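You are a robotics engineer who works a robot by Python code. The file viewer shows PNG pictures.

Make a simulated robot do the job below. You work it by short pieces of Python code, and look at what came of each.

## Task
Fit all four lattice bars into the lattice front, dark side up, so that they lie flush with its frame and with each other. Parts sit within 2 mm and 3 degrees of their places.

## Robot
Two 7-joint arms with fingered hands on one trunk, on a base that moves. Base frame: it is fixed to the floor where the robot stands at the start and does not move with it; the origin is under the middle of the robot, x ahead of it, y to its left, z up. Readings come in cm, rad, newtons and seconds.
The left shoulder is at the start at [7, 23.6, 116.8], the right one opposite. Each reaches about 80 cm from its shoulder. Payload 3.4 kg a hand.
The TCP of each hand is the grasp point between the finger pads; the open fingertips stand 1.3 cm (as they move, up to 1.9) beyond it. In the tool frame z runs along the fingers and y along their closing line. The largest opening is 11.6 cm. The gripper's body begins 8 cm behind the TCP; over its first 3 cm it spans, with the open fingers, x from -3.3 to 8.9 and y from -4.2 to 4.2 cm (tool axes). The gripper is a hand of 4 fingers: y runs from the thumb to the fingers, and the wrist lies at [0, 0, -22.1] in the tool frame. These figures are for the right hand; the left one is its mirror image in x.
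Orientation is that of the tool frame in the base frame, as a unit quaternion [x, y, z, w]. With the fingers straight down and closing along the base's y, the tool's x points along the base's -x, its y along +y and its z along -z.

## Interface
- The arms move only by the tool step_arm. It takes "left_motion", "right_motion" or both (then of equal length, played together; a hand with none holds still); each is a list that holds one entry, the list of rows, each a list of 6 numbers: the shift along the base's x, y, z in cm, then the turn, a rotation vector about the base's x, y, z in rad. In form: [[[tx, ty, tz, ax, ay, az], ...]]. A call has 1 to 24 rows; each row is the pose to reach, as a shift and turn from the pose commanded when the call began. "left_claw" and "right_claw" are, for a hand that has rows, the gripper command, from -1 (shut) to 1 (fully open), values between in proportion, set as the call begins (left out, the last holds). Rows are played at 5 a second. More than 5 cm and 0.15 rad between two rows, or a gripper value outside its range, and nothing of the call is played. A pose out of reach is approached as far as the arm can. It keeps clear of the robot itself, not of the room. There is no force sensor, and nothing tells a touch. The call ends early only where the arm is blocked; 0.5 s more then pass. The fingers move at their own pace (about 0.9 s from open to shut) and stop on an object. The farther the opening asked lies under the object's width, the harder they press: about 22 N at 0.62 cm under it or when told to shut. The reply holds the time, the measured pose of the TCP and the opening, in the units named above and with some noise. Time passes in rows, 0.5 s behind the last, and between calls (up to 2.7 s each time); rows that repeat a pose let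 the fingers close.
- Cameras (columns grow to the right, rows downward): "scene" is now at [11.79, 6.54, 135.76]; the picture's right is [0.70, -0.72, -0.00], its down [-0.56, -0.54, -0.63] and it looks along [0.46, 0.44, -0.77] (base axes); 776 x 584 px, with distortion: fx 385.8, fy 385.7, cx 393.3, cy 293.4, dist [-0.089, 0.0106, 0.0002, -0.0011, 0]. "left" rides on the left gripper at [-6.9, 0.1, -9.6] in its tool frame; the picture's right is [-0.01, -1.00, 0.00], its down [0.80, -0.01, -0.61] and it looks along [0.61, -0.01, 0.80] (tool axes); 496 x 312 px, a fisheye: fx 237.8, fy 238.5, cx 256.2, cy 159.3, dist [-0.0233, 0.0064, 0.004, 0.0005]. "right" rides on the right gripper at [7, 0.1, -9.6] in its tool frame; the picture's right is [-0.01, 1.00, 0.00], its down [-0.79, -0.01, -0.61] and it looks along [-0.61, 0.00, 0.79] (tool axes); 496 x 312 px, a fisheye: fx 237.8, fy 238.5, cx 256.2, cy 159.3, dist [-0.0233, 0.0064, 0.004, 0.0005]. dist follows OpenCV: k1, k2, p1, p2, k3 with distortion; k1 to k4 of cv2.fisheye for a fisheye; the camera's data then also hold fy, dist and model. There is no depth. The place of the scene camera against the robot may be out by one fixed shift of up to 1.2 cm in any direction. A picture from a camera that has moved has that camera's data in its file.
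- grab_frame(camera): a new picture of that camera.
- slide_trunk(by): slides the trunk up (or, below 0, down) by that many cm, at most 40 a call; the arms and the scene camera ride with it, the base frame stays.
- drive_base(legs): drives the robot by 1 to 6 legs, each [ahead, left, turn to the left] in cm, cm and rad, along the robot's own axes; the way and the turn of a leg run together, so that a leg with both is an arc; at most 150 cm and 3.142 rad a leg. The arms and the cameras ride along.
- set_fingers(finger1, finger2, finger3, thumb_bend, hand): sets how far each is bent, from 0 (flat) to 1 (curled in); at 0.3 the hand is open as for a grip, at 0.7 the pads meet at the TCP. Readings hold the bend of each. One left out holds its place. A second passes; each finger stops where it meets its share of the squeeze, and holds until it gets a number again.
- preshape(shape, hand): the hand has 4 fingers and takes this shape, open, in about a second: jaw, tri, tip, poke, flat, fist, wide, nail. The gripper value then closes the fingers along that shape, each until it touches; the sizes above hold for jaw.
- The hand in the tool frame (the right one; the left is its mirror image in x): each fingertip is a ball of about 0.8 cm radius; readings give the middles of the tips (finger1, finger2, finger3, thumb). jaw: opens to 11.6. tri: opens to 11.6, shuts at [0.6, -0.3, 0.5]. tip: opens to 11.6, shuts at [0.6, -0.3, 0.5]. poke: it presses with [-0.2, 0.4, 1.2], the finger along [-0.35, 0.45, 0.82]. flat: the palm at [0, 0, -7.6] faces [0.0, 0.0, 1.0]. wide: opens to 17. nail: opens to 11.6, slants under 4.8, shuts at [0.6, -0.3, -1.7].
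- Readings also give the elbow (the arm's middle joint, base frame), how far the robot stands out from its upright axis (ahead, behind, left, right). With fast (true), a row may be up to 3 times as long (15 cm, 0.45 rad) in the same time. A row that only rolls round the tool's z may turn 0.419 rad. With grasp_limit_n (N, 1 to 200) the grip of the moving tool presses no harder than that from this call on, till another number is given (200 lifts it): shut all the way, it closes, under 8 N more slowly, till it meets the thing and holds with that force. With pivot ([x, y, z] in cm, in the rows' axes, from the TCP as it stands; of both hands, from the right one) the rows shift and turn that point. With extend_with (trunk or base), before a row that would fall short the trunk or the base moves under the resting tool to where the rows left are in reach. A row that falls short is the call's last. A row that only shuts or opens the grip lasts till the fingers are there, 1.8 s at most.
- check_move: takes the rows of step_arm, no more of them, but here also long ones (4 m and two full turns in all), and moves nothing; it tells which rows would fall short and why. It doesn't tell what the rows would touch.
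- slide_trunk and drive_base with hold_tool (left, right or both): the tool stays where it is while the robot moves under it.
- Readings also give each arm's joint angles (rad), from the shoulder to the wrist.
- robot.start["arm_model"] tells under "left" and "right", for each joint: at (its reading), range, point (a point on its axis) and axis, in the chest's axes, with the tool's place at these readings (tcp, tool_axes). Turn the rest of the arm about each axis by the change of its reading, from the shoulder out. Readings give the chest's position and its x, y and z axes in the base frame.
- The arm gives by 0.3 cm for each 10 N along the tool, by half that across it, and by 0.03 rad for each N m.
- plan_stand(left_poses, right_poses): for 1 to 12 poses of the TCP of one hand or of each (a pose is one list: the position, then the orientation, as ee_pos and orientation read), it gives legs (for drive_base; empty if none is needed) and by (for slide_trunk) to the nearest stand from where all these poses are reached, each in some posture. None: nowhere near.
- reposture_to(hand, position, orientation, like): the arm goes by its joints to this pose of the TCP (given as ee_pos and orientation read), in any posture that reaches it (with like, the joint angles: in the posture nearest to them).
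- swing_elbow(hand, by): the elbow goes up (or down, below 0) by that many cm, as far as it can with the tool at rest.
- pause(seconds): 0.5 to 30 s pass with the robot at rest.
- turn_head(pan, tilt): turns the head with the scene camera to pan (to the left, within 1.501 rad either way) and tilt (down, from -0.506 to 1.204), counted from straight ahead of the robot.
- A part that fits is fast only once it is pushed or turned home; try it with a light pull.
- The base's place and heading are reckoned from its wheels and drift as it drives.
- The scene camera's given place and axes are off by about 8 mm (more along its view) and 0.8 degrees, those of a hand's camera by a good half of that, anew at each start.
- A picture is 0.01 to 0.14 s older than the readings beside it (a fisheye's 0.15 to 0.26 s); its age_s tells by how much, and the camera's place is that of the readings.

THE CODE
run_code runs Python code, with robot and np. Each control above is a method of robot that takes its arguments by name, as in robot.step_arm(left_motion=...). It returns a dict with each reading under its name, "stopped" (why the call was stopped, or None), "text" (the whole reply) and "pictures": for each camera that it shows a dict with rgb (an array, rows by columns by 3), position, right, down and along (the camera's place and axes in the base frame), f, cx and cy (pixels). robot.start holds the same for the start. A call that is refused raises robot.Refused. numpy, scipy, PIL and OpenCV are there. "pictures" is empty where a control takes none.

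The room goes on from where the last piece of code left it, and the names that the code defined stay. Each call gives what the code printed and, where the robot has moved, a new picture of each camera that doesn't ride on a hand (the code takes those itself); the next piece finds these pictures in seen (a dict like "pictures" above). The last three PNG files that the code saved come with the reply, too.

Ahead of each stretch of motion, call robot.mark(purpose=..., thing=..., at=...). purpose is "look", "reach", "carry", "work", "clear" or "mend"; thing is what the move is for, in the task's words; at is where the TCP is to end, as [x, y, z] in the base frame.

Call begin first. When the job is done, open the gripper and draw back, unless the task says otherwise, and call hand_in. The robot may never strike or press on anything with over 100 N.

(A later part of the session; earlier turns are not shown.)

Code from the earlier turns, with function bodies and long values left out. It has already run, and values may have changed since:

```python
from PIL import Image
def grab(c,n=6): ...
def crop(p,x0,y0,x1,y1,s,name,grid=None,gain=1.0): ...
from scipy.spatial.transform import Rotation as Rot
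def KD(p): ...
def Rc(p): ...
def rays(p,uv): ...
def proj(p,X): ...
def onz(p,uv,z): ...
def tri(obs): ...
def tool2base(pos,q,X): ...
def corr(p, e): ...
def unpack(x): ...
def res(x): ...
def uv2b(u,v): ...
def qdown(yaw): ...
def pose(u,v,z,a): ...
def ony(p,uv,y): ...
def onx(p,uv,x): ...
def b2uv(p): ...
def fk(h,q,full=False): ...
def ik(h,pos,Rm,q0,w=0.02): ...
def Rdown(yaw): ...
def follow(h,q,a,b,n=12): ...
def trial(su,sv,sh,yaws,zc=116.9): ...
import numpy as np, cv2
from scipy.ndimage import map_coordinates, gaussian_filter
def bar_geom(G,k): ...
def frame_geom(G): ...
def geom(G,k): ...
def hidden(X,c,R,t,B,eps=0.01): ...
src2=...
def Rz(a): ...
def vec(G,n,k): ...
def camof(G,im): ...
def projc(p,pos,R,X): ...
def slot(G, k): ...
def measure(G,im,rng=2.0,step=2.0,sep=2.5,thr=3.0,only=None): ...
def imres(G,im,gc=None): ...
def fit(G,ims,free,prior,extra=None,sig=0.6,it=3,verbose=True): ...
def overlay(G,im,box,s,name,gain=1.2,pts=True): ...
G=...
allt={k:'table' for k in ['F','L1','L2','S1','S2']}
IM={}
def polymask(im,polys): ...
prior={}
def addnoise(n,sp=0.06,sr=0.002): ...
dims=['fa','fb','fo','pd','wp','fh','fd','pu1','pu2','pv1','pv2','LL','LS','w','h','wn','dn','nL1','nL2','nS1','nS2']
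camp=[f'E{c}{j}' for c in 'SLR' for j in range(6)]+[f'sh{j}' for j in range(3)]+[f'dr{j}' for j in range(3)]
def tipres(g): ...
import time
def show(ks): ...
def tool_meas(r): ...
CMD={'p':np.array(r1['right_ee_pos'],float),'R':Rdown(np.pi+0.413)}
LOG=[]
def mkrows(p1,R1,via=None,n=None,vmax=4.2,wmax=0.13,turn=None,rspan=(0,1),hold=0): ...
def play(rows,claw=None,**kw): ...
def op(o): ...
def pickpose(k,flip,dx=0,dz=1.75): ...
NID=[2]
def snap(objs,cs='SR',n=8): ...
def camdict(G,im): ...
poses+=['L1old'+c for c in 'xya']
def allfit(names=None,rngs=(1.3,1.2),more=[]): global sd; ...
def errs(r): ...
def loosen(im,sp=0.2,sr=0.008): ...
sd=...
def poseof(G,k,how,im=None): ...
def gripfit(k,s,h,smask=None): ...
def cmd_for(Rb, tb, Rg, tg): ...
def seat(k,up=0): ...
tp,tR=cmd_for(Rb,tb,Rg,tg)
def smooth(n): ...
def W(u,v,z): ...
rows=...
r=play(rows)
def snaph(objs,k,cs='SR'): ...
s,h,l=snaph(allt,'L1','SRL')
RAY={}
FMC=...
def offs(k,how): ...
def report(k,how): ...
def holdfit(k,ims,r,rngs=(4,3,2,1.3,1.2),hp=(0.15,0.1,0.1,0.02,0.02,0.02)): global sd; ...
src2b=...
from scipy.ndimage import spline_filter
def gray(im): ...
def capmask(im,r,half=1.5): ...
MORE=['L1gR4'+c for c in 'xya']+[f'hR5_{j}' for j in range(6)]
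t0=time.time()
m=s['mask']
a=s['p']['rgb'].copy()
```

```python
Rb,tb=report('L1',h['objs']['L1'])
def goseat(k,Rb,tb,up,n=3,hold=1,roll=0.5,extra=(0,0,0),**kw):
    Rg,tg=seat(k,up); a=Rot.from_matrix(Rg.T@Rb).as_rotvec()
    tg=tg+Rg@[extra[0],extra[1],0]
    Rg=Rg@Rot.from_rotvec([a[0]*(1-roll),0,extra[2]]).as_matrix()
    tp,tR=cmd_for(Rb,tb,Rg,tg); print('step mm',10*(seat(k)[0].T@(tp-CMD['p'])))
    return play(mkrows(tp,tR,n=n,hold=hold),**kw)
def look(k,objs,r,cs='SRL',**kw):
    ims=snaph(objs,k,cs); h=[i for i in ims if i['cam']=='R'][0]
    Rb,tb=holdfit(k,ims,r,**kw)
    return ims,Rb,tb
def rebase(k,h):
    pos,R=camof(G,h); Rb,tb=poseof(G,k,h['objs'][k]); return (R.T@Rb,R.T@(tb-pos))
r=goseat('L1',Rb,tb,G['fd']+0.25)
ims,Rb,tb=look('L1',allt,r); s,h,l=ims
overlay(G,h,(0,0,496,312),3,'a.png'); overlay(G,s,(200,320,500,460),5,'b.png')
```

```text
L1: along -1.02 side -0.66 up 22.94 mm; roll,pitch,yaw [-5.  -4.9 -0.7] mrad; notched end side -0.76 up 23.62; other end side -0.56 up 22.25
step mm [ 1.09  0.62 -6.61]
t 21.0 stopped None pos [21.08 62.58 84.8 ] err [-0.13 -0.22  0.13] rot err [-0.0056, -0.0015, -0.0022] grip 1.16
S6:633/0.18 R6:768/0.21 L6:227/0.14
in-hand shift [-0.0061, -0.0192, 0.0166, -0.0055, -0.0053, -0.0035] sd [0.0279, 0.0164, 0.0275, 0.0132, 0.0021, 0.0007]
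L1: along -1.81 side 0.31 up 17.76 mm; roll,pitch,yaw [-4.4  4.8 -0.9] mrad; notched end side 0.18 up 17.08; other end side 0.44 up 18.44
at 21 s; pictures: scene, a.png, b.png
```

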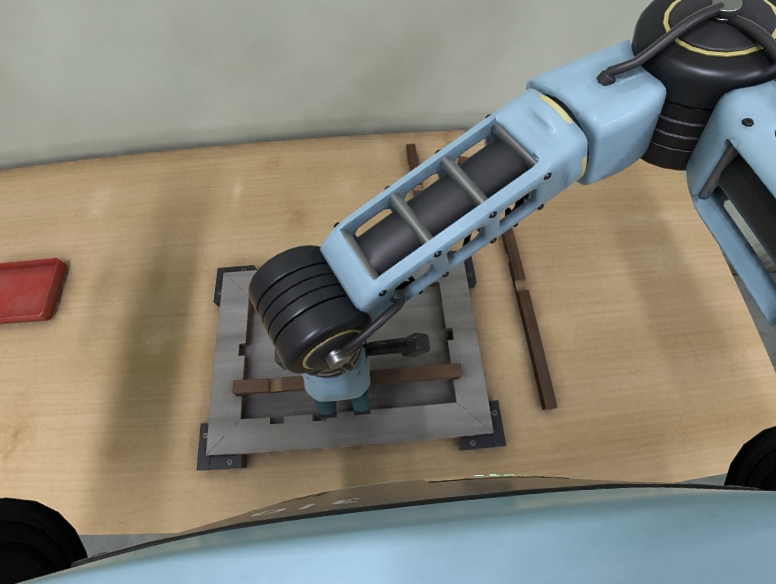

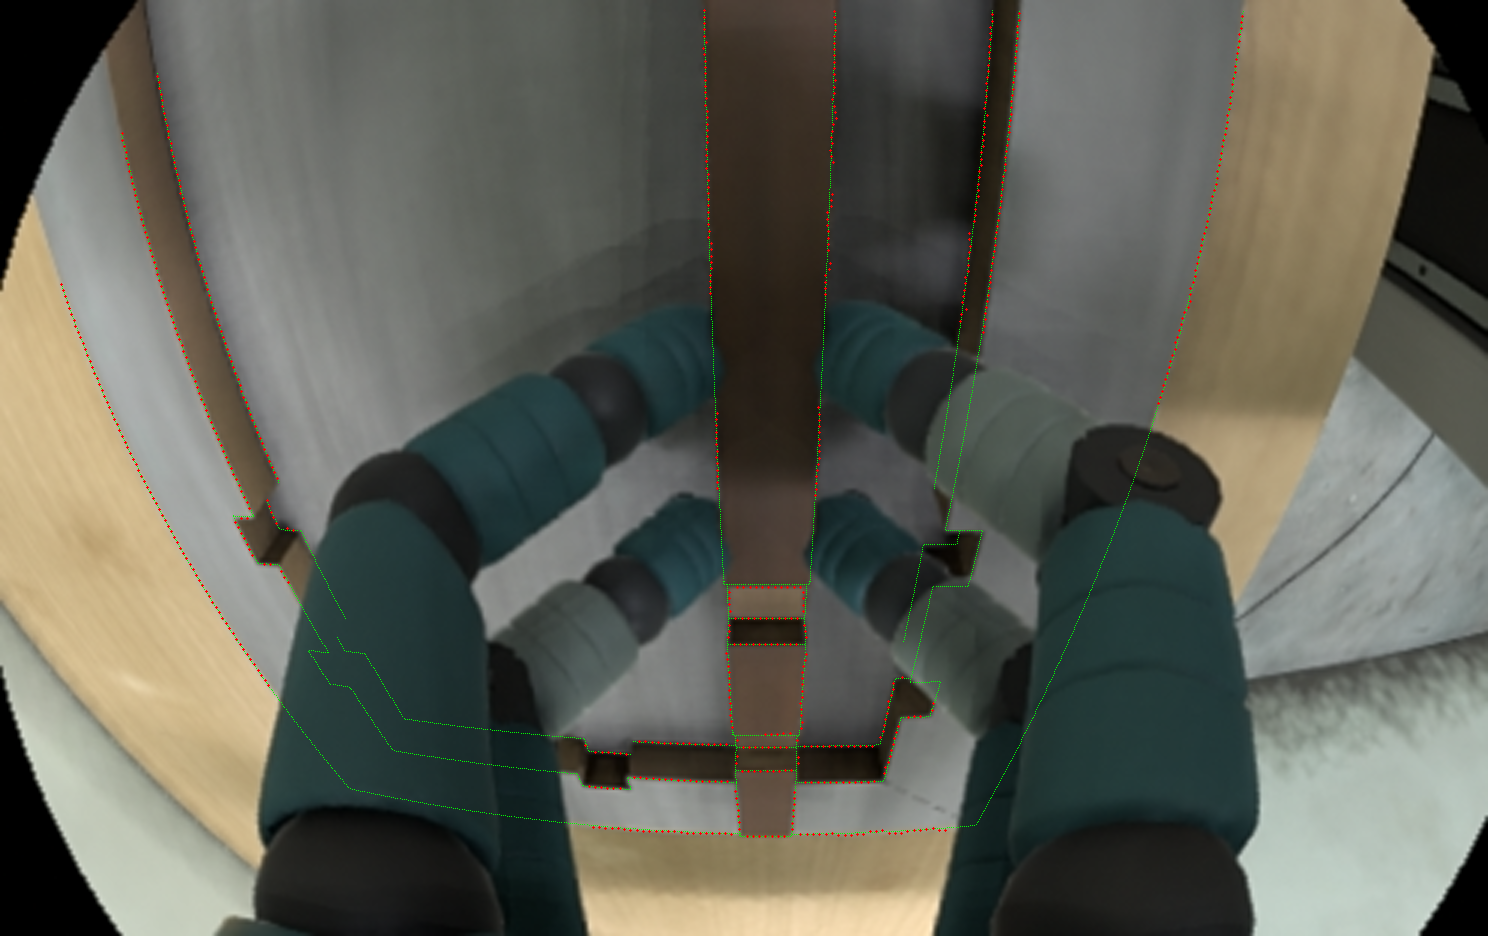

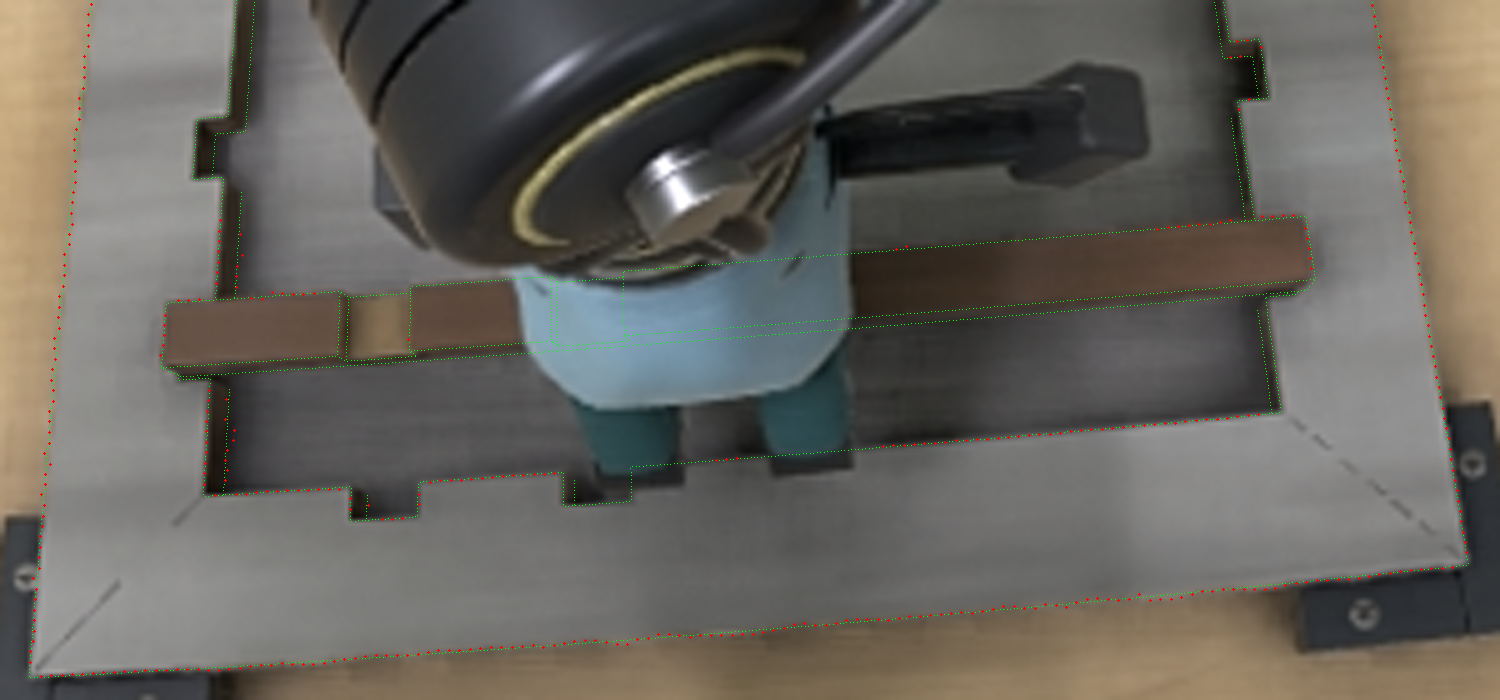

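```python
np.set_printoptions(precision=3,suppress=True,linewidth=160)
def jac(q):
    T,A=fk('right',q); J=np.zeros((6,7))
    for i in range(7):
        qq=np.array(q,float); qq[i]+=1e-5; T2,A2=fk('right',qq); J[:3,i]=(T2-T)/1e-5; J[3:,i]=Rot.from_matrix(A2@A.T).as_rotvec()/1e-5
    return J
for c,rr in LOG:
    q=np.array(rr['right_joint angles']); T,A=fk('right',q); Ch=np.array(rr['chest axes']).T
    print(rr['time'],q,'fk-read',Ch@T+rr['chest position']-rr['right_ee_pos'],rr['chest position'],rr['trunk travel left (down, up)'],rr['right_elbow'])
q=np.array(LOG[-1][1]['right_joint angles']); J=jac(q)
# in seat axes (along=+y robot, side=-x robot)
Sx=np.array([[0,1,0],[-1,0,0],[0,0,1.]]); Js=np.r_[Sx@J[:3],Sx@J[3:]]; print(Js)
dq=q-np.array(LOG[-2][1]['right_joint angles']); print('dq',dq,Js@dq)
Wt=np.diag([1,1,1,30,30,30.]); Ji=np.linalg.pinv(Js)
print('cmd dq',Ji@[.109,.062,-.661,.0025,.0049,.0007]); print('per cm along/side/up'); print(Ji[:,:3].T); print('null',np.linalg.svd(Js)[2][-1])
```

```text
10.7 [ 2.021  1.744 -2.227  2.002 -1.728  1.414  1.529] fk-read [-0.067 -0.32   0.015] [1.37, 47.89, 116.92] [-67.5, 26.5] [26.83, 3.42, 114.06]
12.9 [ 1.759  1.773 -2.192  2.159 -1.855  1.23   1.88 ] fk-read [-0.217 -0.162 -0.13 ] [1.37, 47.83, 116.76] [-67.5, 26.5] [25.33, 2.82, 114.85]
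13.4 [ 1.758  1.772 -2.196  2.157 -1.859  1.223  1.88 ] fk-read [-0.074 -0.231 -0.112] [1.36, 47.83, 116.76] [-67.5, 26.5] [25.28, 2.83, 114.51]
14.7 [ 1.756  1.77  -2.196  2.155 -1.859  1.223  1.881] fk-read [-0.061 -0.266 -0.132] [1.37, 47.83, 116.75] [-67.5, 26.5] [25.28, 2.83, 114.51]
20.1 [ 1.595  0.031 -1.883  2.053 -1.702  1.279  2.023] fk-read [-0.056 -0.179  0.143] [1.37, 48.06, 116.69] [-67.5, 26.5] [41.34, 41.64, 116.48]
21.0 [ 1.587  0.021 -1.895  2.039 -1.705  1.279  2.021] fk-read [-0.06  -0.079  0.094] [1.36, 48.06, 116.69] [-67.5, 26.5] [41.26, 41.92, 116.0]
[[ -0.027 -16.486  32.028 -10.145  -9.497 -19.794  -0.   ]
 [-31.775 -29.178  -0.138  35.614  18.954  -9.919   0.007]
 [ 17.063   0.501  29.583   2.998  -0.029   0.072  -0.   ]
 [ -1.      0.002  -0.021   0.317   0.856  -0.448  -0.002]
 [ -0.     -0.018  -1.      0.01    0.428   0.894  -0.002]
 [ -0.002  -1.      0.018   0.948  -0.291  -0.001  -1.   ]]
dq [-0.008 -0.01  -0.012 -0.014 -0.003  0.    -0.002] [-0.049 -0.008 -0.538  0.001  0.011 -0.001]
cmd dq [-0.012 -0.012 -0.014 -0.016 -0.008 -0.006 -0.001]
per cm along/side/up
[[-0.007 -0.033  0.008 -0.036  0.008  0.005 -0.003]
 [-0.002 -0.013 -0.001  0.021 -0.008  0.003  0.035]
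 [ 0.016  0.007  0.023  0.012  0.023  0.015 -0.002]]
null [ 0.598 -0.201 -0.34   0.     0.392 -0.571  0.081]
at 21 s; pictures: none, as the robot has not moved
```

```python
def nudge(k,d,a=(0,0,0),n=2,hold=1,**kw):
    # d in mm, a in mrad, in the seat's axes, about the TCP
    Rg,_=seat(k); return play(mkrows(CMD['p']+Rg@np.array(d)/10,Rot.from_rotvec(Rg@np.array(a)/1000).as_matrix()@CMD['R'],n=n,hold=hold),**kw)
r=nudge('L1',[1.8,-0.3,-1.8],[0,0,0.9]); print(np.array(r['right_joint angles'])-LOG[-2][1]['right_joint angles'])
ims,Rb,tb=look('L1',allt,r); s,h,l=ims
```

```text
t 22.0 stopped None pos [20.89 62.76 84.53] err [-0.276 -0.216  0.044] rot err [-0.0056, -0.0015, -0.0031] grip 1.12
[-0.006 -0.007 -0.004 -0.009 -0.004 -0.001  0.   ]
S7:615/0.18 R7:761/0.20 L7:228/0.15
in-hand shift [0.0194, -0.0143, -0.0004, -0.001, -0.0056, -0.0034] sd [0.0275, 0.0163, 0.0276, 0.0132, 0.0027, 0.0008]
L1: along -0.16 side 0.03 up 14.94 mm; roll,pitch,yaw [ 0.3  4.9 -1. ] mrad; notched end side -0.11 up 14.24; other end side 0.17 up 15.63
at 22 s; pictures: scene
```

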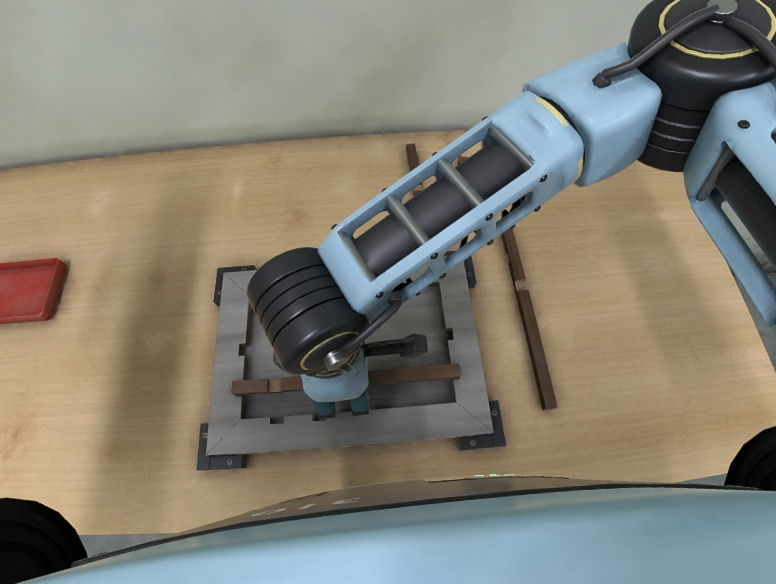

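```python
r=nudge('L1',[0,0,-5],n=4,hold=0); print(np.array(r['right_joint angles'])-LOG[-2][1]['right_joint angles'],r['right_fingertips'])
ims,Rb,tb=look('L1',allt,r); s,h,l=ims
overlay(G,h,(100,100,400,312),4,'a.png'); overlay(G,s,(200,320,500,460),5,'b.png')
```

```text
t 23.1 stopped None pos [20.99 62.9  84.39] err [-0.176 -0.076  0.404] rot err [-0.0039, -0.0026, -0.0031] grip 1.12
[-0.003 -0.004 -0.003 -0.005 -0.005 -0.004 -0.002] [[1.86, 1.37, 0.45], [-1.95, 1.2, 0.35], [-1.82, -1.33, 0.3], [1.9, -1.19, 0.51]]
S8:608/0.19 R8:745/0.19 L8:230/0.17
in-hand shift [0.0268, -0.0493, 0.0461, 0.001, -0.0114, 0.0074] sd [0.0272, 0.0155, 0.0279, 0.0125, 0.0026, 0.0009]
L1: along -0.06 side -0.86 up 13.71 mm; roll,pitch,yaw [ 0.8 -2.7  9.7] mrad; notched end side 0.51 up 14.09; other end side -2.23 up 13.34
at 23 s; pictures: scene, a.png, b.png
```

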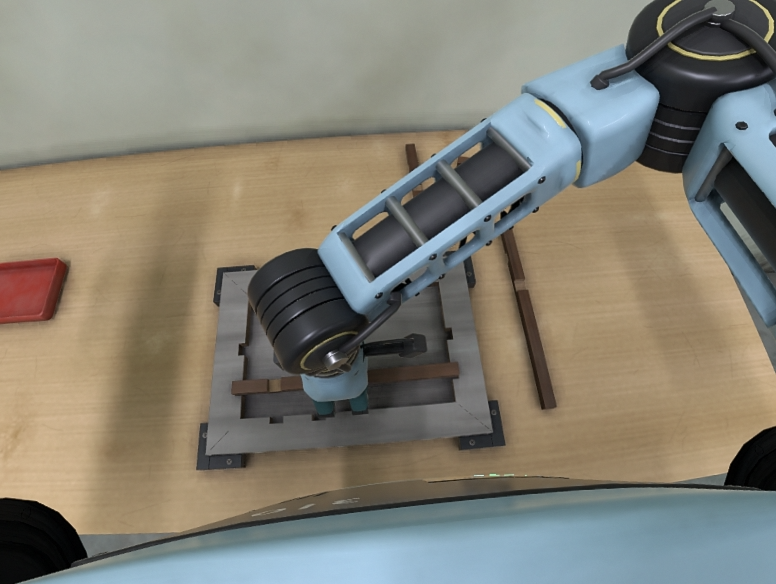

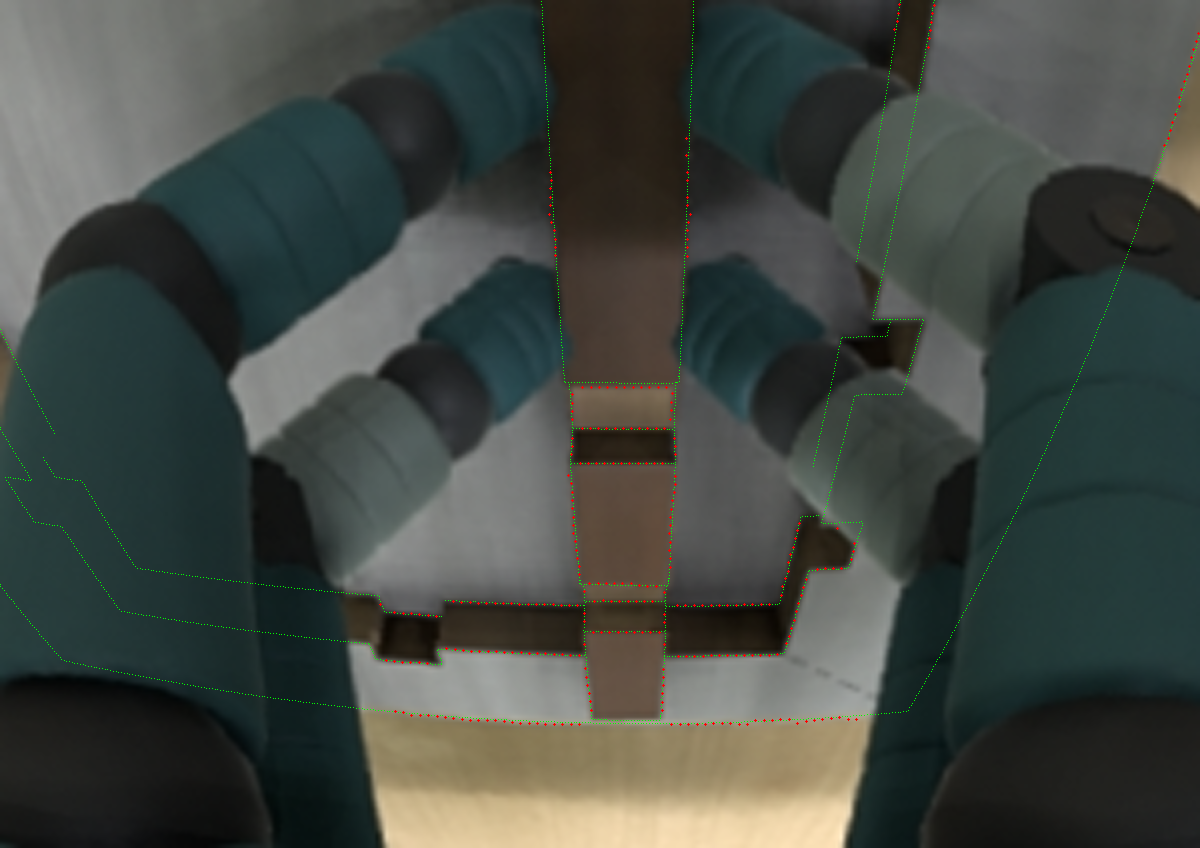

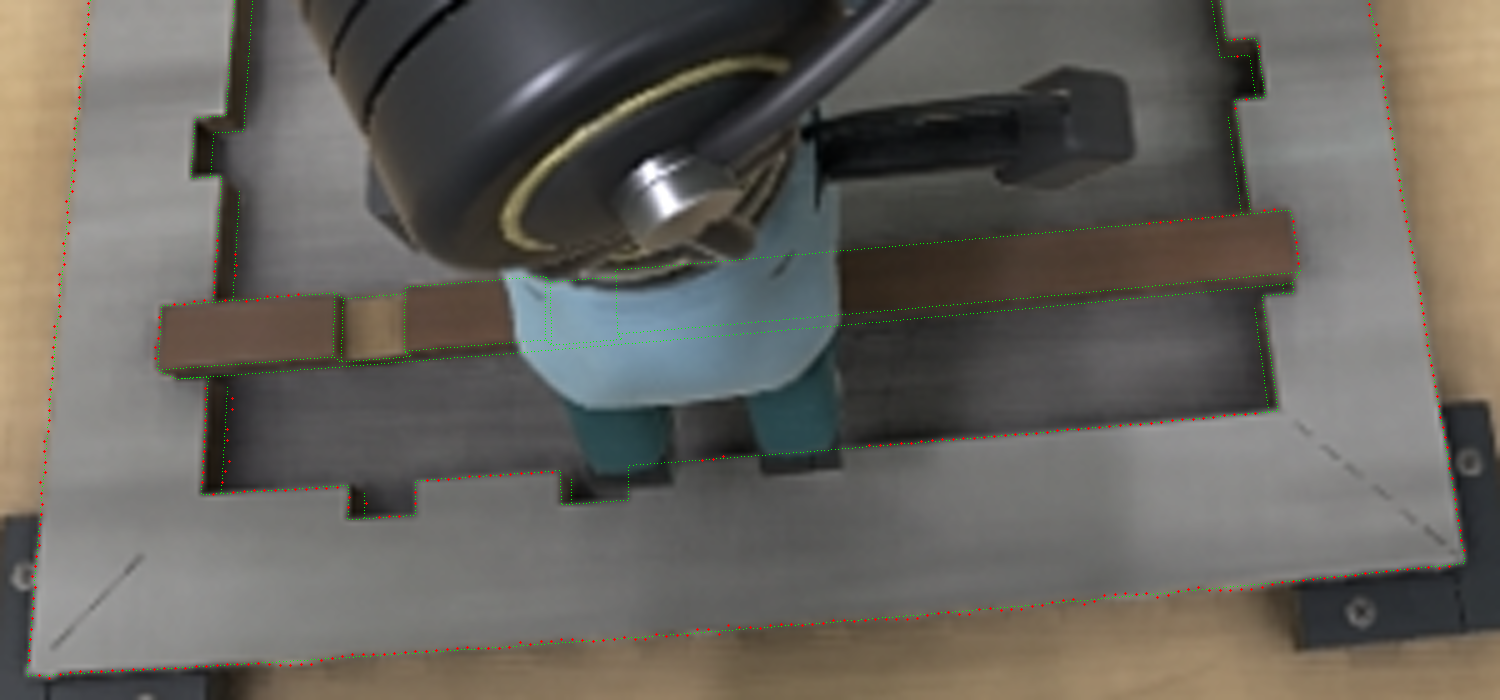

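```python
def montage(items,name):
    out=[]
    for p,box,sc,g in items:
        x0,y0,x1,y1=box; a=np.clip((p['rgb'][y0:y1,x0:x1]/255)**0.75*255*g,0,255).astype(np.uint8); out.append(cv2.resize(a,None,fx=sc,fy=sc,interpolation=cv2.INTER_CUBIC))
    H=max(a.shape[0] for a in out); Image.fromarray(np.hstack([np.pad(a,((0,H-a.shape[0]),(0,6),(0,0))) for a in out])).save(name)
montage([(IM['S7']['p'],(225,370,260,405),11,1.2),(IM['S7']['p'],(438,355,473,390),11,1.2),(IM['S8']['p'],(225,370,260,405),11,1.2),(IM['S8']['p'],(438,355,473,390),11,1.2)],'a.png')
montage([(IM[n]['p'],(383,85,423,125),10,1.2) for n in ('L1','L6','L7','L8')],'b.png')
montage([(IM[n]['p'],(225,180,290,290),8,1.2) for n in ('R3','R7','R8')],'c.png')
```

```text
at 23 s; pictures: a.png, b.png, c.png
```

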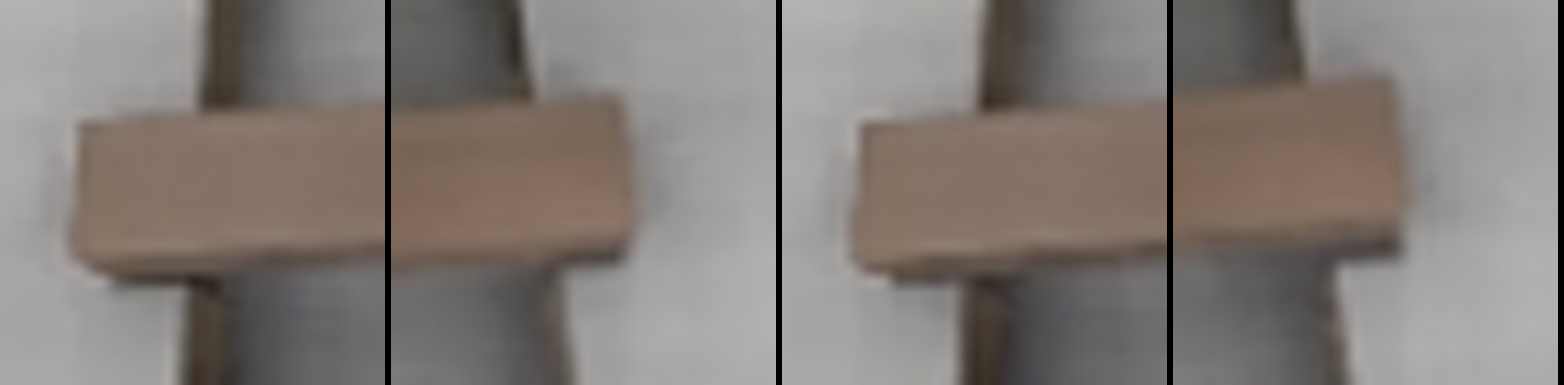

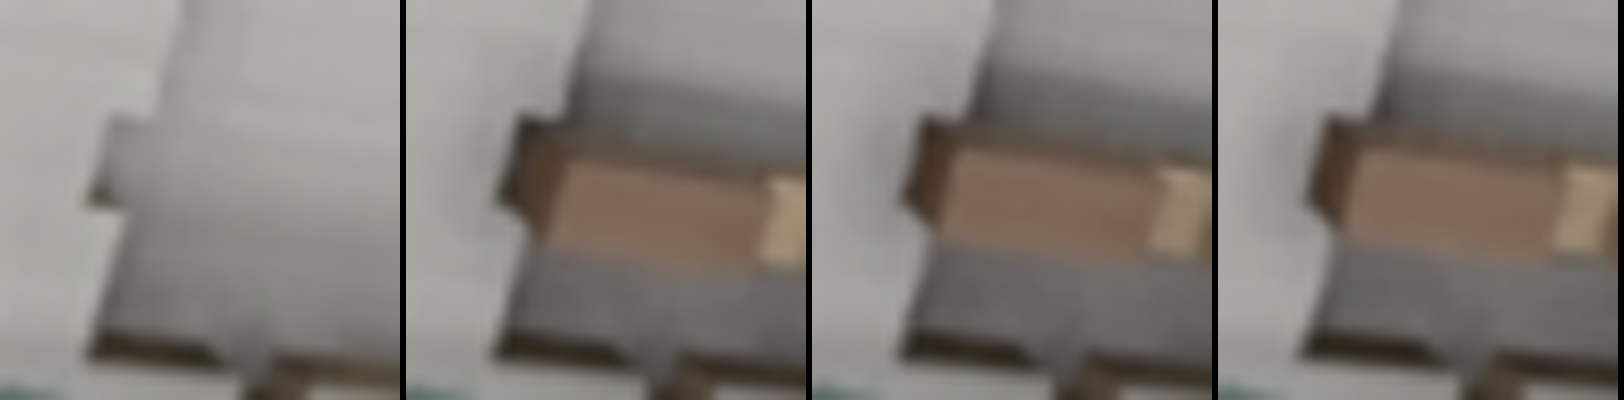

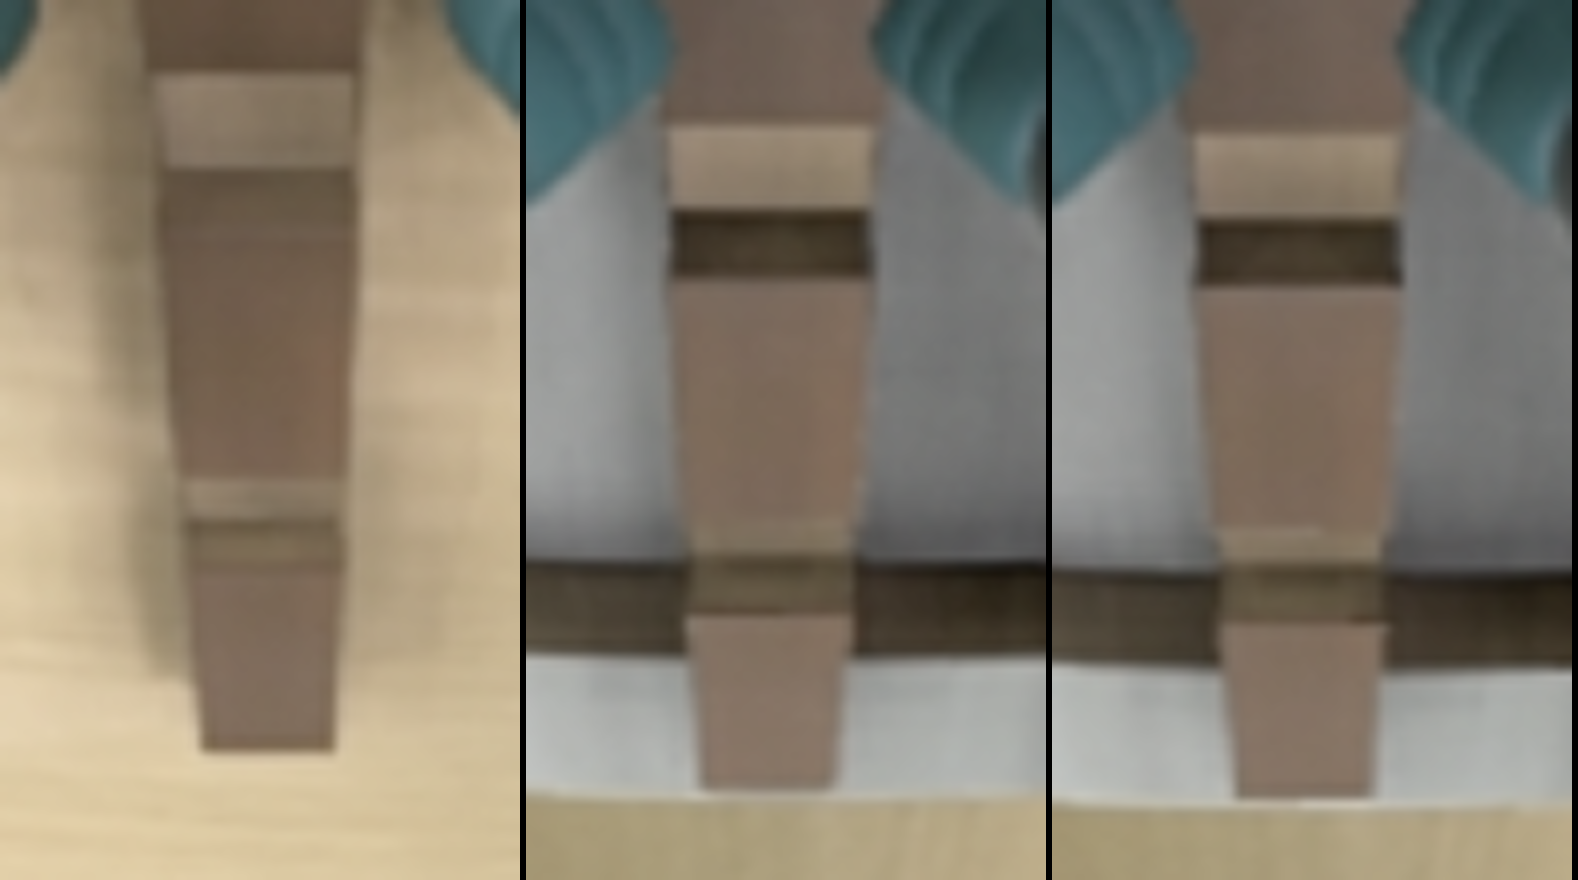

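```python
def edgeres(im,k,minn=3):
    m=im['m']; rr=imres(G,im); j=list(im['objs']).index(k); E=geom(G,k)[0]; pos,R=camof(G,im); Ro,to=poseof(G,k,im['objs'][k],im)
    for e in np.unique(m['e'][m['k']==j]):
        sel=(m['k']==j)&(m['e']==e)
        if sel.sum()<minn: continue
        a,b=E[e]; X=(a+(b-a)*m['s'][sel,None]); u0=projc(im['p'],pos,R,X@Ro.T+to); ax=np.argmax(np.abs(b-a)); o=''
        for c in range(3):
            if c==ax: continue
            d=np.zeros(3); d[c]=0.01; sens=((projc(im['p'],pos,R,(X+d)@Ro.T+to)-u0)*m['n'][sel]).sum(1)/0.1
            o+=f" {'xyz'[c]}{np.median(-rr[sel]/sens):+6.2f}mm({abs(np.median(sens)):.1f})"
        print(f"  {im['id']} {k} {np.round(a,2).tolist()}->{np.round(b,2).tolist()} n={sel.sum()} px {np.median(rr[sel]):+.2f}{o} str {np.median(m['str'][sel]):.0f}")
for n in ('R7','R3'): edgeres(IM[n],'L1')
edgeres(IM['R7'],'F'); edgeres(IM['S7'],'L1',2); edgeres(IM['L7'],'L1',2)
```

```text
R7 L1 [14.08, -0.79, 1.29]->[9.74, -0.79, 1.29] n=8 px -0.02 y +0.02mm(1.2) z -0.18mm(0.1) str 18
  R7 L1 [14.08, 0.79, 1.29]->[9.74, 0.79, 1.29] n=8 px +0.10 y -0.09mm(1.2) z -1.06mm(0.1) str 17
  R7 L1 [9.74, -0.79, 1.29]->[9.74, 0.79, 1.29] n=9 px -0.19 x +0.31mm(0.6) z +0.17mm(1.1) str 18
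  R7 L1 [9.74, -0.79, 0.59]->[9.74, 0.79, 0.59] n=8 px +0.03 x -0.04mm(0.6) z -0.02mm(1.1) str 15
  R7 L1 [7.99, -0.79, 1.29]->[4.52, -0.79, 1.29] n=13 px +0.18 y -0.12mm(1.5) z +1.29mm(0.1) str 10
  R7 L1 [7.99, 0.79, 1.29]->[4.52, 0.79, 1.29] n=13 px +0.01 y -0.01mm(1.5) z -0.06mm(0.1) str 5
  R7 L1 [7.99, -0.79, 1.29]->[7.99, 0.79, 1.29] n=4 px +0.49 x -0.68mm(0.7) z -0.42mm(1.2) str 3
  R7 L1 [4.52, -0.79, 1.29]->[4.52, -0.79, 0.59] n=3 px -0.34 x +2.78mm(0.1) y +0.21mm(1.6) str 24
  R7 L1 [4.52, 0.79, 1.29]->[4.52, 0.79, 0.59] n=3 px -0.04 x -0.39mm(0.1) y +0.03mm(1.6) str 20
  R7 L1 [4.52, -0.79, 1.29]->[4.52, 0.79, 1.29] n=11 px +0.07 x -0.07mm(1.0) z -0.06mm(1.3) str 16
  R7 L1 [4.52, -0.79, 0.59]->[2.77, -0.79, 0.59] n=4 px -0.36 y +0.22mm(1.6) z -2.56mm(0.1) str 13
  R7 L1 [4.52, 0.79, 0.59]->[2.77, 0.79, 0.59] n=4 px +0.64 y -0.39mm(1.6) z -5.25mm(0.1) str 12
  R7 L1 [4.52, -0.79, 0.59]->[4.52, 0.79, 0.59] n=11 px +0.22 x -0.20mm(1.1) z -0.18mm(1.2) str 30
  R7 L1 [2.77, -0.79, 1.29]->[-14.08, -0.79, 1.29] n=57 px +0.04 y -0.01mm(2.6) z +0.16mm(0.2) str 6
  R7 L1 [2.77, 0.79, 1.29]->[-14.08, 0.79, 1.29] n=58 px -0.27 y +0.12mm(2.6) z +1.44mm(0.2) str 5
  R7 L1 [2.77, -0.79, 1.29]->[2.77, 0.79, 1.29] n=11 px -0.78 x +0.62mm(1.3) z +0.60mm(1.3) str 18
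  R3 L1 [14.08, -0.79, 1.29]->[9.74, -0.79, 1.29] n=10 px -0.11 y +0.10mm(1.2) z -0.94mm(0.1) str 15
  R3 L1 [14.08, 0.79, 1.29]->[9.74, 0.79, 1.29] n=10 px +0.33 y -0.30mm(1.2) z -4.85mm(0.1) str 22
  R3 L1 [14.08, -0.79, 1.29]->[14.08, 0.79, 1.29] n=7 px +0.28 x -0.66mm(0.4) z -0.31mm(0.9) str 44
  R3 L1 [9.74, -0.79, 1.29]->[9.74, 0.79, 1.29] n=5 px -0.03 x +0.05mm(0.6) z +0.03mm(1.1) str 4
  R3 L1 [9.74, -0.79, 0.59]->[9.74, 0.79, 0.59] n=8 px -0.44 x +0.67mm(0.6) z +0.42mm(1.0) str 12
  R3 L1 [7.99, -0.79, 1.29]->[4.52, -0.79, 1.29] n=13 px -0.06 y +0.04mm(1.5) z -0.38mm(0.2) str 14
  R3 L1 [7.99, 0.79, 1.29]->[4.52, 0.79, 1.29] n=12 px +0.16 y -0.11mm(1.5) z -1.80mm(0.1) str 23
  R3 L1 [7.99, -0.79, 1.29]->[7.99, 0.79, 1.29] n=9 px +0.07 x -0.10mm(0.7) z -0.06mm(1.1) str 8
  R3 L1 [4.52, -0.79, 1.29]->[4.52, -0.79, 0.59] n=3 px +0.19 x -1.38mm(0.1) y -0.12mm(1.6) str 11
  R3 L1 [4.52, 0.79, 1.29]->[4.52, 0.79, 0.59] n=3 px -0.06 x -0.75mm(0.1) y +0.04mm(1.6) str 24
  R3 L1 [4.52, -0.79, 0.59]->[2.77, -0.79, 0.59] n=4 px -1.11 y +0.70mm(1.6) z -7.32mm(0.2) str 7
  R3 L1 [4.52, 0.79, 0.59]->[2.77, 0.79, 0.59] n=4 px -0.51 y +0.32mm(1.6) z +5.41mm(0.1) str 13
  R3 L1 [4.52, -0.79, 0.59]->[4.52, 0.79, 0.59] n=11 px -0.12 x +0.11mm(1.1) z +0.10mm(1.2) str 14
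  R3 L1 [2.77, -0.79, 1.29]->[-14.08, -0.79, 1.29] n=73 px +0.08 y -0.03mm(2.4) z +0.31mm(0.2) str 9
  R3 L1 [2.77, 0.79, 1.29]->[-14.08, 0.79, 1.29] n=72 px -0.28 y +0.12mm(2.4) z +1.89mm(0.1) str 7
  R3 L1 [2.77, -0.79, 1.29]->[2.77, 0.79, 1.29] n=11 px +0.02 x -0.02mm(1.3) z -0.02mm(1.2) str 17
  R7 F [8.29, -13.28, 3.02]->[8.29, 2.75, 3.02] n=62 px -0.02 x +0.02mm(0.9) z +0.02mm(1.1) str 24
  R7 F [8.29, -13.28, 1.64]->[8.29, 2.75, 1.64] n=66 px -0.08 x +0.09mm(0.9) z +0.08mm(1.0) str 20
  R7 F [9.12, 2.75, 3.02]->[9.12, 4.4, 3.02] n=7 px -0.05 x +0.07mm(0.7) z +0.05mm(0.9) str 41
  R7 F [9.12, 2.75, 1.64]->[9.12, 4.4, 1.64] n=5 px +0.03 x -0.04mm(0.7) z -0.03mm(0.8) str 13
  R7 F [8.29, 4.4, 3.02]->[8.29, 7.96, 3.02] n=5 px -0.01 x +0.01mm(0.7) z +0.01mm(0.9) str 30
  R7 F [1.44, 14.1, 3.02]->[-0.21, 14.1, 3.02] n=6 px -0.06 y +0.13mm(0.5) z +0.06mm(0.9) str 44
  R7 F [1.44, 14.1, 1.64]->[-0.21, 14.1, 1.64] n=6 px +0.04 y -0.07mm(0.5) z -0.04mm(0.8) str 30
  R7 F [-0.21, 13.28, 3.02]->[-3.76, 13.28, 3.02] n=16 px +0.17 y -0.36mm(0.5) z -0.19mm(0.9) str 41
  R7 F [-0.21, 13.28, 1.64]->[-3.76, 13.28, 1.64] n=16 px -0.19 y +0.36mm(0.5) z +0.22mm(0.9) str 20
  R7 F [-5.4, 13.28, 3.02]->[-8.29, 13.28, 3.02] n=14 px +0.19 y -0.38mm(0.5) z -0.20mm(0.9) str 37
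  R7 F [-5.4, 13.28, 1.64]->[-8.29, 13.28, 1.64] n=12 px +0.02 y -0.04mm(0.5) z -0.03mm(0.9) str 21
  R7 F [-8.29, 13.28, 3.02]->[-8.29, 9.61, 3.02] n=9 px +0.21 x +0.21mm(1.1) z -0.61mm(0.4) str 32
  R7 F [-8.29, 13.28, 1.64]->[-8.29, 9.61, 1.64] n=10 px +0.06 x +0.05mm(1.0) z -0.18mm(0.3) str 15
  R7 F [-8.29, 9.61, 3.02]->[-9.12, 9.61, 3.02] n=3 px +0.05 y -0.08mm(0.7) z -0.05mm(1.0) str 30
  R7 F [-8.29, 2.75, 3.02]->[-8.29, -13.28, 3.02] n=53 px -0.11 x -0.05mm(2.0) z +0.16mm(0.7) str 23
  R7 F [-8.29, 2.75, 1.64]->[-8.29, -13.28, 1.64] n=45 px +0.03 x +0.02mm(1.8) z -0.06mm(0.6) str 8
  R7 F [12.31, -17.3, 3.02]->[12.31, 17.3, 3.02] n=71 px +0.11 x -0.18mm(0.6) z -0.11mm(0.9) str 12
  R7 F [12.31, 17.3, 3.02]->[-12.31, 17.3, 3.02] n=47 px -0.38 y +1.07mm(0.4) z +0.48mm(0.8) str 12
  R7 F [-12.31, 17.3, 3.02]->[-12.31, -17.3, 3.02] n=65 px +0.14 x +0.09mm(1.5) z -0.13mm(1.1) str 7
  S7 L1 [14.08, -0.79, 1.29]->[9.74, -0.79, 1.29] n=10 px +0.09 y -0.12mm(0.8) z +0.49mm(0.2) str 14
  S7 L1 [14.08, -0.79, 1.29]->[14.08, 0.79, 1.29] n=5 px -0.52 x +0.66mm(0.8) z +1.63mm(0.3) str 20
  S7 L1 [2.77, -0.79, 1.29]->[-14.08, -0.79, 1.29] n=12 px +0.10 y -0.12mm(0.8) z +0.52mm(0.2) str 10
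  S7 L1 [-14.08, -0.79, 1.29]->[-14.08, 0.79, 1.29] n=5 px -0.28 x +0.35mm(0.8) z -1.81mm(0.2) str 12
  L7 L1 [14.08, -0.79, 1.29]->[9.74, -0.79, 1.29] n=8 px -0.10 y +0.16mm(0.6) z +0.45mm(0.2) str 9
  L7 L1 [14.08, 0.79, 1.29]->[9.74, 0.79, 1.29] n=9 px -0.35 y +0.62mm(0.6) z +1.49mm(0.2) str 5
  L7 L1 [14.08, -0.79, 1.29]->[14.08, 0.79, 1.29] n=3 px -0.51 x +1.03mm(0.5) z -1.42mm(0.4) str 16
  L7 L1 [9.74, -0.79, 1.29]->[9.74, 0.79, 1.29] n=2 px +0.19 x -0.43mm(0.4) z +0.50mm(0.4) str 10
  L7 L1 [7.99, -0.79, 0.59]->[7.99, 0.79, 0.59] n=3 px +0.14 x -0.33mm(0.4) z +0.37mm(0.4) str 15
  L7 L1 [7.99, -0.79, 1.29]->[4.52, -0.79, 1.29] n=4 px -0.36 y +0.66mm(0.6) z +1.79mm(0.2) str 7
  L7 L1 [7.99, 0.79, 1.29]->[4.52, 0.79, 1.29] n=5 px +0.29 y -0.55mm(0.5) z -1.31mm(0.2) str 5
  L7 L1 [7.99, -0.79, 1.29]->[7.99, 0.79, 1.29] n=3 px +0.30 x -0.73mm(0.4) z +0.79mm(0.4) str 4
  L7 L1 [4.52, -0.79, 1.29]->[4.52, 0.79, 1.29] n=2 px +0.24 x -0.64mm(0.4) z +0.61mm(0.4) str 14
  L7 L1 [2.77, -0.79, 0.59]->[2.77, 0.79, 0.59] n=3 px +0.03 x -0.09mm(0.4) z +0.08mm(0.4) str 11
  L7 L1 [2.77, 0.79, 1.29]->[-14.08, 0.79, 1.29] n=5 px -0.02 y +0.04mm(0.5) z +0.10mm(0.2) str 14
  L7 L1 [-14.08, -0.79, 0.0]->[14.08, -0.79, 0.0] n=9 px -0.25 y -0.44mm(0.6) z -1.24mm(0.2) str 5
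at 23 s; pictures: none, as the robot has not moved
```

```python
for n in ('S2',):
    measure(G,IM[n],rng=1.2,sep=2.2,step=0.7); edgeres(IM[n],'F',3); edgeres(IM[n],'L2',3); edgeres(IM[n],'S2',3)
```

```text
S2 F [-5.4, -13.28, 3.02]->[-5.4, -14.1, 3.02] n=3 px +0.20 x +0.26mm(0.8) z +1.33mm(0.2) str 45
  S2 F [-3.76, -14.1, 3.02]->[-3.76, -13.28, 3.02] n=6 px +0.03 x -0.03mm(0.8) z -0.15mm(0.2) str 39
  S2 F [-3.76, -14.1, 1.64]->[-3.76, -13.28, 1.64] n=5 px -0.29 x +0.39mm(0.7) z +1.76mm(0.2) str 5
  S2 F [1.44, -14.1, 3.02]->[1.44, -13.28, 3.02] n=5 px -0.06 x +0.09mm(0.7) z +0.25mm(0.2) str 42
  S2 F [1.44, -14.1, 1.64]->[1.44, -13.28, 1.64] n=5 px -0.08 x +0.12mm(0.7) z +0.35mm(0.2) str 14
  S2 F [8.29, -13.28, 3.02]->[8.29, 2.75, 3.02] n=160 px +0.06 x -0.10mm(0.6) z -0.20mm(0.3) str 28
  S2 F [8.29, -13.28, 1.64]->[8.29, 2.75, 1.64] n=156 px +0.05 x -0.08mm(0.6) z -0.18mm(0.3) str 14
  S2 F [9.12, 2.75, 3.02]->[9.12, 4.4, 3.02] n=13 px +0.08 x -0.13mm(0.6) z -0.25mm(0.3) str 49
  S2 F [9.12, 2.75, 1.64]->[9.12, 4.4, 1.64] n=11 px +0.34 x -0.55mm(0.6) z -1.15mm(0.3) str 11
  S2 F [9.12, 4.4, 3.02]->[8.29, 4.4, 3.02] n=3 px -0.11 y +0.16mm(0.7) z +0.82mm(0.1) str 66
  S2 F [9.12, 4.4, 1.64]->[8.29, 4.4, 1.64] n=3 px +0.33 y -0.48mm(0.7) z -2.56mm(0.1) str 11
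  S2 F [8.29, 4.4, 3.02]->[8.29, 7.96, 3.02] n=33 px -0.06 x +0.10mm(0.6) z +0.21mm(0.3) str 33
  S2 F [8.29, 4.4, 1.64]->[8.29, 7.96, 1.64] n=32 px -0.12 x +0.19mm(0.6) z +0.41mm(0.3) str 19
  S2 F [8.29, 7.96, 3.02]->[9.12, 7.96, 3.02] n=3 px +0.03 y +0.04mm(0.7) z +0.14mm(0.2) str 33
  S2 F [9.12, 7.96, 3.02]->[9.12, 9.61, 3.02] n=13 px -0.07 x +0.10mm(0.6) z +0.21mm(0.3) str 42
  S2 F [9.12, 7.96, 1.64]->[9.12, 9.61, 1.64] n=9 px +0.37 x -0.59mm(0.6) z -1.24mm(0.3) str 11
  S2 F [9.12, 9.61, 3.02]->[8.29, 9.61, 3.02] n=4 px -0.02 y +0.02mm(0.7) z +0.08mm(0.2) str 52
  S2 F [9.12, 9.61, 1.64]->[8.29, 9.61, 1.64] n=4 px -0.40 y +0.59mm(0.7) z +2.01mm(0.2) str 11
  S2 F [8.29, 9.61, 3.02]->[8.29, 13.28, 3.02] n=34 px -0.11 x +0.17mm(0.6) z +0.36mm(0.3) str 37
  S2 F [8.29, 9.61, 1.64]->[8.29, 13.28, 1.64] n=33 px -0.02 x +0.04mm(0.6) z +0.08mm(0.3) str 17
  S2 F [8.29, 13.28, 3.02]->[1.44, 13.28, 3.02] n=64 px +0.06 y -0.08mm(0.7) z -0.22mm(0.3) str 53
  S2 F [8.29, 13.28, 1.64]->[1.44, 13.28, 1.64] n=38 px +0.10 y -0.15mm(0.7) z -0.41mm(0.3) str 8
  S2 F [1.44, 13.28, 3.02]->[1.44, 14.1, 3.02] n=5 px -0.06 x +0.09mm(0.7) z +0.26mm(0.2) str 66
  S2 F [1.44, 13.28, 1.64]->[1.44, 14.1, 1.64] n=5 px +0.13 x -0.19mm(0.7) z -0.58mm(0.2) str 9
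  S2 F [1.44, 14.1, 3.02]->[-0.21, 14.1, 3.02] n=14 px +0.07 y -0.09mm(0.7) z -0.23mm(0.3) str 55
  S2 F [1.44, 14.1, 1.64]->[-0.21, 14.1, 1.64] n=9 px +0.19 y -0.26mm(0.7) z -0.69mm(0.3) str 5
  S2 F [-0.21, 13.28, 3.02]->[-3.76, 13.28, 3.02] n=35 px -0.01 y +0.01mm(0.8) z +0.03mm(0.3) str 46
  S2 F [-0.21, 13.28, 1.64]->[-3.76, 13.28, 1.64] n=34 px +0.03 y -0.04mm(0.7) z -0.11mm(0.3) str 12
  S2 F [-3.76, 13.28, 3.02]->[-3.76, 14.1, 3.02] n=6 px -0.02 x +0.03mm(0.8) z +0.12mm(0.2) str 68
  S2 F [-3.76, 13.28, 1.64]->[-3.76, 14.1, 1.64] n=5 px +0.02 x -0.03mm(0.8) z -0.12mm(0.2) str 8
  S2 F [-3.76, 14.1, 3.02]->[-5.4, 14.1, 3.02] n=15 px +0.02 y -0.03mm(0.8) z -0.07mm(0.3) str 51
  S2 F [-3.76, 14.1, 1.64]->[-5.4, 14.1, 1.64] n=12 px -0.03 y +0.04mm(0.7) z +0.11mm(0.3) str 9
  S2 F [-5.4, 13.28, 3.02]->[-8.29, 13.28, 3.02] n=30 px -0.01 y +0.01mm(0.8) z +0.04mm(0.3) str 47
  S2 F [-5.4, 13.28, 1.64]->[-8.29, 13.28, 1.64] n=20 px +0.49 y -0.64mm(0.8) z -1.76mm(0.3) str 5
  S2 F [-8.29, 13.28, 3.02]->[-8.29, 9.61, 3.02] n=35 px -0.03 x -0.03mm(0.8) z -0.24mm(0.1) str 20
  S2 F [-8.29, 9.61, 3.02]->[-9.12, 9.61, 3.02] n=6 px +0.17 y -0.21mm(0.8) z -0.69mm(0.2) str 46
  S2 F [-8.29, 9.61, 1.64]->[-9.12, 9.61, 1.64] n=4 px +0.02 y -0.02mm(0.8) z -0.08mm(0.2) str 7
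  S2 F [-9.12, 9.61, 3.02]->[-9.12, 7.96, 3.02] n=12 px -0.01 x -0.02mm(0.8) z -0.14mm(0.1) str 31
  S2 F [-9.12, 7.96, 3.02]->[-8.29, 7.96, 3.02] n=6 px +0.01 y +0.02mm(0.8) z +0.07mm(0.2) str 24
  S2 F [-8.29, 7.96, 3.02]->[-8.29, 4.4, 3.02] n=38 px -0.06 x -0.07mm(0.8) z -0.52mm(0.1) str 16
  S2 F [-9.12, 4.4, 3.02]->[-9.12, 2.75, 3.02] n=13 px -0.02 x -0.03mm(0.8) z -0.22mm(0.1) str 33
  S2 F [-9.12, 2.75, 3.02]->[-8.29, 2.75, 3.02] n=6 px -0.12 y -0.15mm(0.8) z -0.96mm(0.1) str 21
  S2 F [-8.29, 2.75, 3.02]->[-8.29, -13.28, 3.02] n=179 px -0.00 x -0.00mm(0.8) z -0.02mm(0.1) str 23
  S2 F [-12.31, -17.3, 3.02]->[12.31, -17.3, 3.02] n=252 px +0.02 y +0.03mm(0.7) z -0.11mm(0.2) str 26
  S2 F [12.31, -17.3, 3.02]->[12.31, 17.3, 3.02] n=337 px -0.09 x +0.15mm(0.6) z +0.27mm(0.3) str 11
  S2 F [12.31, 17.3, 3.02]->[-12.31, 17.3, 3.02] n=257 px +0.01 y -0.01mm(0.7) z -0.02mm(0.3) str 10
  S2 F [-12.31, 17.3, 3.02]->[-12.31, -17.3, 3.02] n=406 px -0.01 x -0.01mm(0.9) z -0.20mm(0.0) str 11
  S2 L2 [14.08, -0.79, 1.29]->[4.52, -0.79, 1.29] n=76 px -0.03 y +0.05mm(0.6) z -0.12mm(0.3) str 29
  S2 L2 [14.08, 0.79, 1.29]->[4.52, 0.79, 1.29] n=55 px -0.14 y +0.21mm(0.6) z -0.54mm(0.2) str 13
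  S2 L2 [14.08, -0.79, 1.29]->[14.08, 0.79, 1.29] n=10 px -0.03 x +0.06mm(0.5) z +0.10mm(0.3) str 39
  S2 L2 [4.52, -0.79, 0.59]->[2.77, -0.79, 0.59] n=9 px +0.19 y -0.29mm(0.6) z +0.69mm(0.3) str 11
  S2 L2 [2.77, -0.79, 1.29]->[-14.08, -0.79, 1.29] n=169 px -0.04 y +0.05mm(0.7) z -0.12mm(0.3) str 31
  S2 L2 [2.77, 0.79, 1.29]->[-14.08, 0.79, 1.29] n=167 px -0.02 y +0.02mm(0.7) z -0.06mm(0.3) str 16
  S2 L2 [2.77, -0.79, 1.29]->[2.77, 0.79, 1.29] n=8 px -0.04 x +0.07mm(0.6) z +0.16mm(0.3) str 22
  S2 L2 [-14.08, 0.79, 0.0]->[7.99, 0.79, 0.0] n=191 px -0.02 y -0.03mm(0.7) z +0.09mm(0.3) str 34
  S2 L2 [9.74, 0.79, 0.0]->[14.08, 0.79, 0.0] n=29 px -0.14 y -0.24mm(0.6) z +0.61mm(0.2) str 37
  S2 S2 [9.08, -0.79, 1.29]->[-9.08, -0.79, 1.29] n=146 px +0.02 y -0.04mm(0.4) z +0.04mm(0.4) str 38
  S2 S2 [9.08, 0.79, 1.29]->[-9.08, 0.79, 1.29] n=144 px -0.06 y +0.15mm(0.4) z -0.15mm(0.4) str 16
  S2 S2 [-9.08, 0.79, 1.29]->[-9.08, 0.79, 0.0] n=4 px -0.33 x +0.62mm(0.5) y -1.43mm(0.2) str 52
  S2 S2 [-9.08, -0.79, 1.29]->[-9.08, 0.79, 1.29] n=6 px -0.12 x +0.21mm(0.6) z -0.49mm(0.2) str 33
  S2 S2 [-9.08, 0.79, 0.0]->[-1.43, 0.79, 0.0] n=59 px -0.03 y -0.07mm(0.4) z +0.07mm(0.4) str 47
  S2 S2 [-1.43, 0.79, 0.7]->[0.32, 0.79, 0.7] n=10 px +0.07 y +0.17mm(0.4) z -0.18mm(0.4) str 22
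  S2 S2 [0.32, 0.79, 0.0]->[3.77, 0.79, 0.0] n=25 px -0.02 y -0.04mm(0.4) z +0.04mm(0.4) str 41
  S2 S2 [3.77, 0.79, 0.7]->[5.53, 0.79, 0.7] n=9 px +0.13 y +0.30mm(0.4) z -0.31mm(0.4) str 22
  S2 S2 [5.53, 0.79, 0.0]->[9.08, 0.79, 0.0] n=26 px -0.13 y -0.30mm(0.4) z +0.32mm(0.4) str 40
at 23 s; pictures: none, as the robot has not moved
```

```python
def path(k,pts,**kw):
    # pts: rows of [along,side,up (mm), roll,pitch,yaw (mrad)] from the commanded pose, seat axes
    Rg,_=seat(k); return play([[*map(float,Rg@np.array(p[:3])/10),*map(float,Rg@np.array(p[3:])/1000)] for p in pts],**kw)
robot.mark(purpose='mend',thing='long lattice bar with both notches up',at=[float(CMD['p'][0]),float(CMD['p'][1]),83.1])
r=path('L1',[[0,0,4,0,3,0],[-1,0,10,0,9,0],[-2,0,13,0,12,0],[-1.8,0,11,0,12,0],[-1.5,0,8.6,0,12,0],[-1.5,0,7.8,0,12,0],[-1.5,0,7.8,0,12,0]])
print(r['right_fingertips'])
ims,Rb,tb=look('L1',allt,r); s,h,l=ims
```

```text
t 24.7 stopped None pos [20.95 62.7  84.79] err [-0.275 -0.138  0.024] rot err [-0.0023, -0.0014, -0.0059] grip 1.11
[[1.86, 1.37, 0.45], [-1.95, 1.2, 0.35], [-1.82, -1.33, 0.3], [1.9, -1.19, 0.51]]
S9:686/0.20 R9:763/0.22 L9:229/0.15
in-hand shift [0.0377, -0.0521, 0.0445, 0.0064, -0.0009, 0.0058] sd [0.0261, 0.0138, 0.026, 0.0111, 0.002, 0.0007]
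L1: along -0.93 side -0.27 up 19.24 mm; roll,pitch,yaw [ 7.3 17.6  8.9] mrad; notched end side 0.98 up 16.77; other end side -1.52 up 21.72
at 25 s; pictures: scene
```

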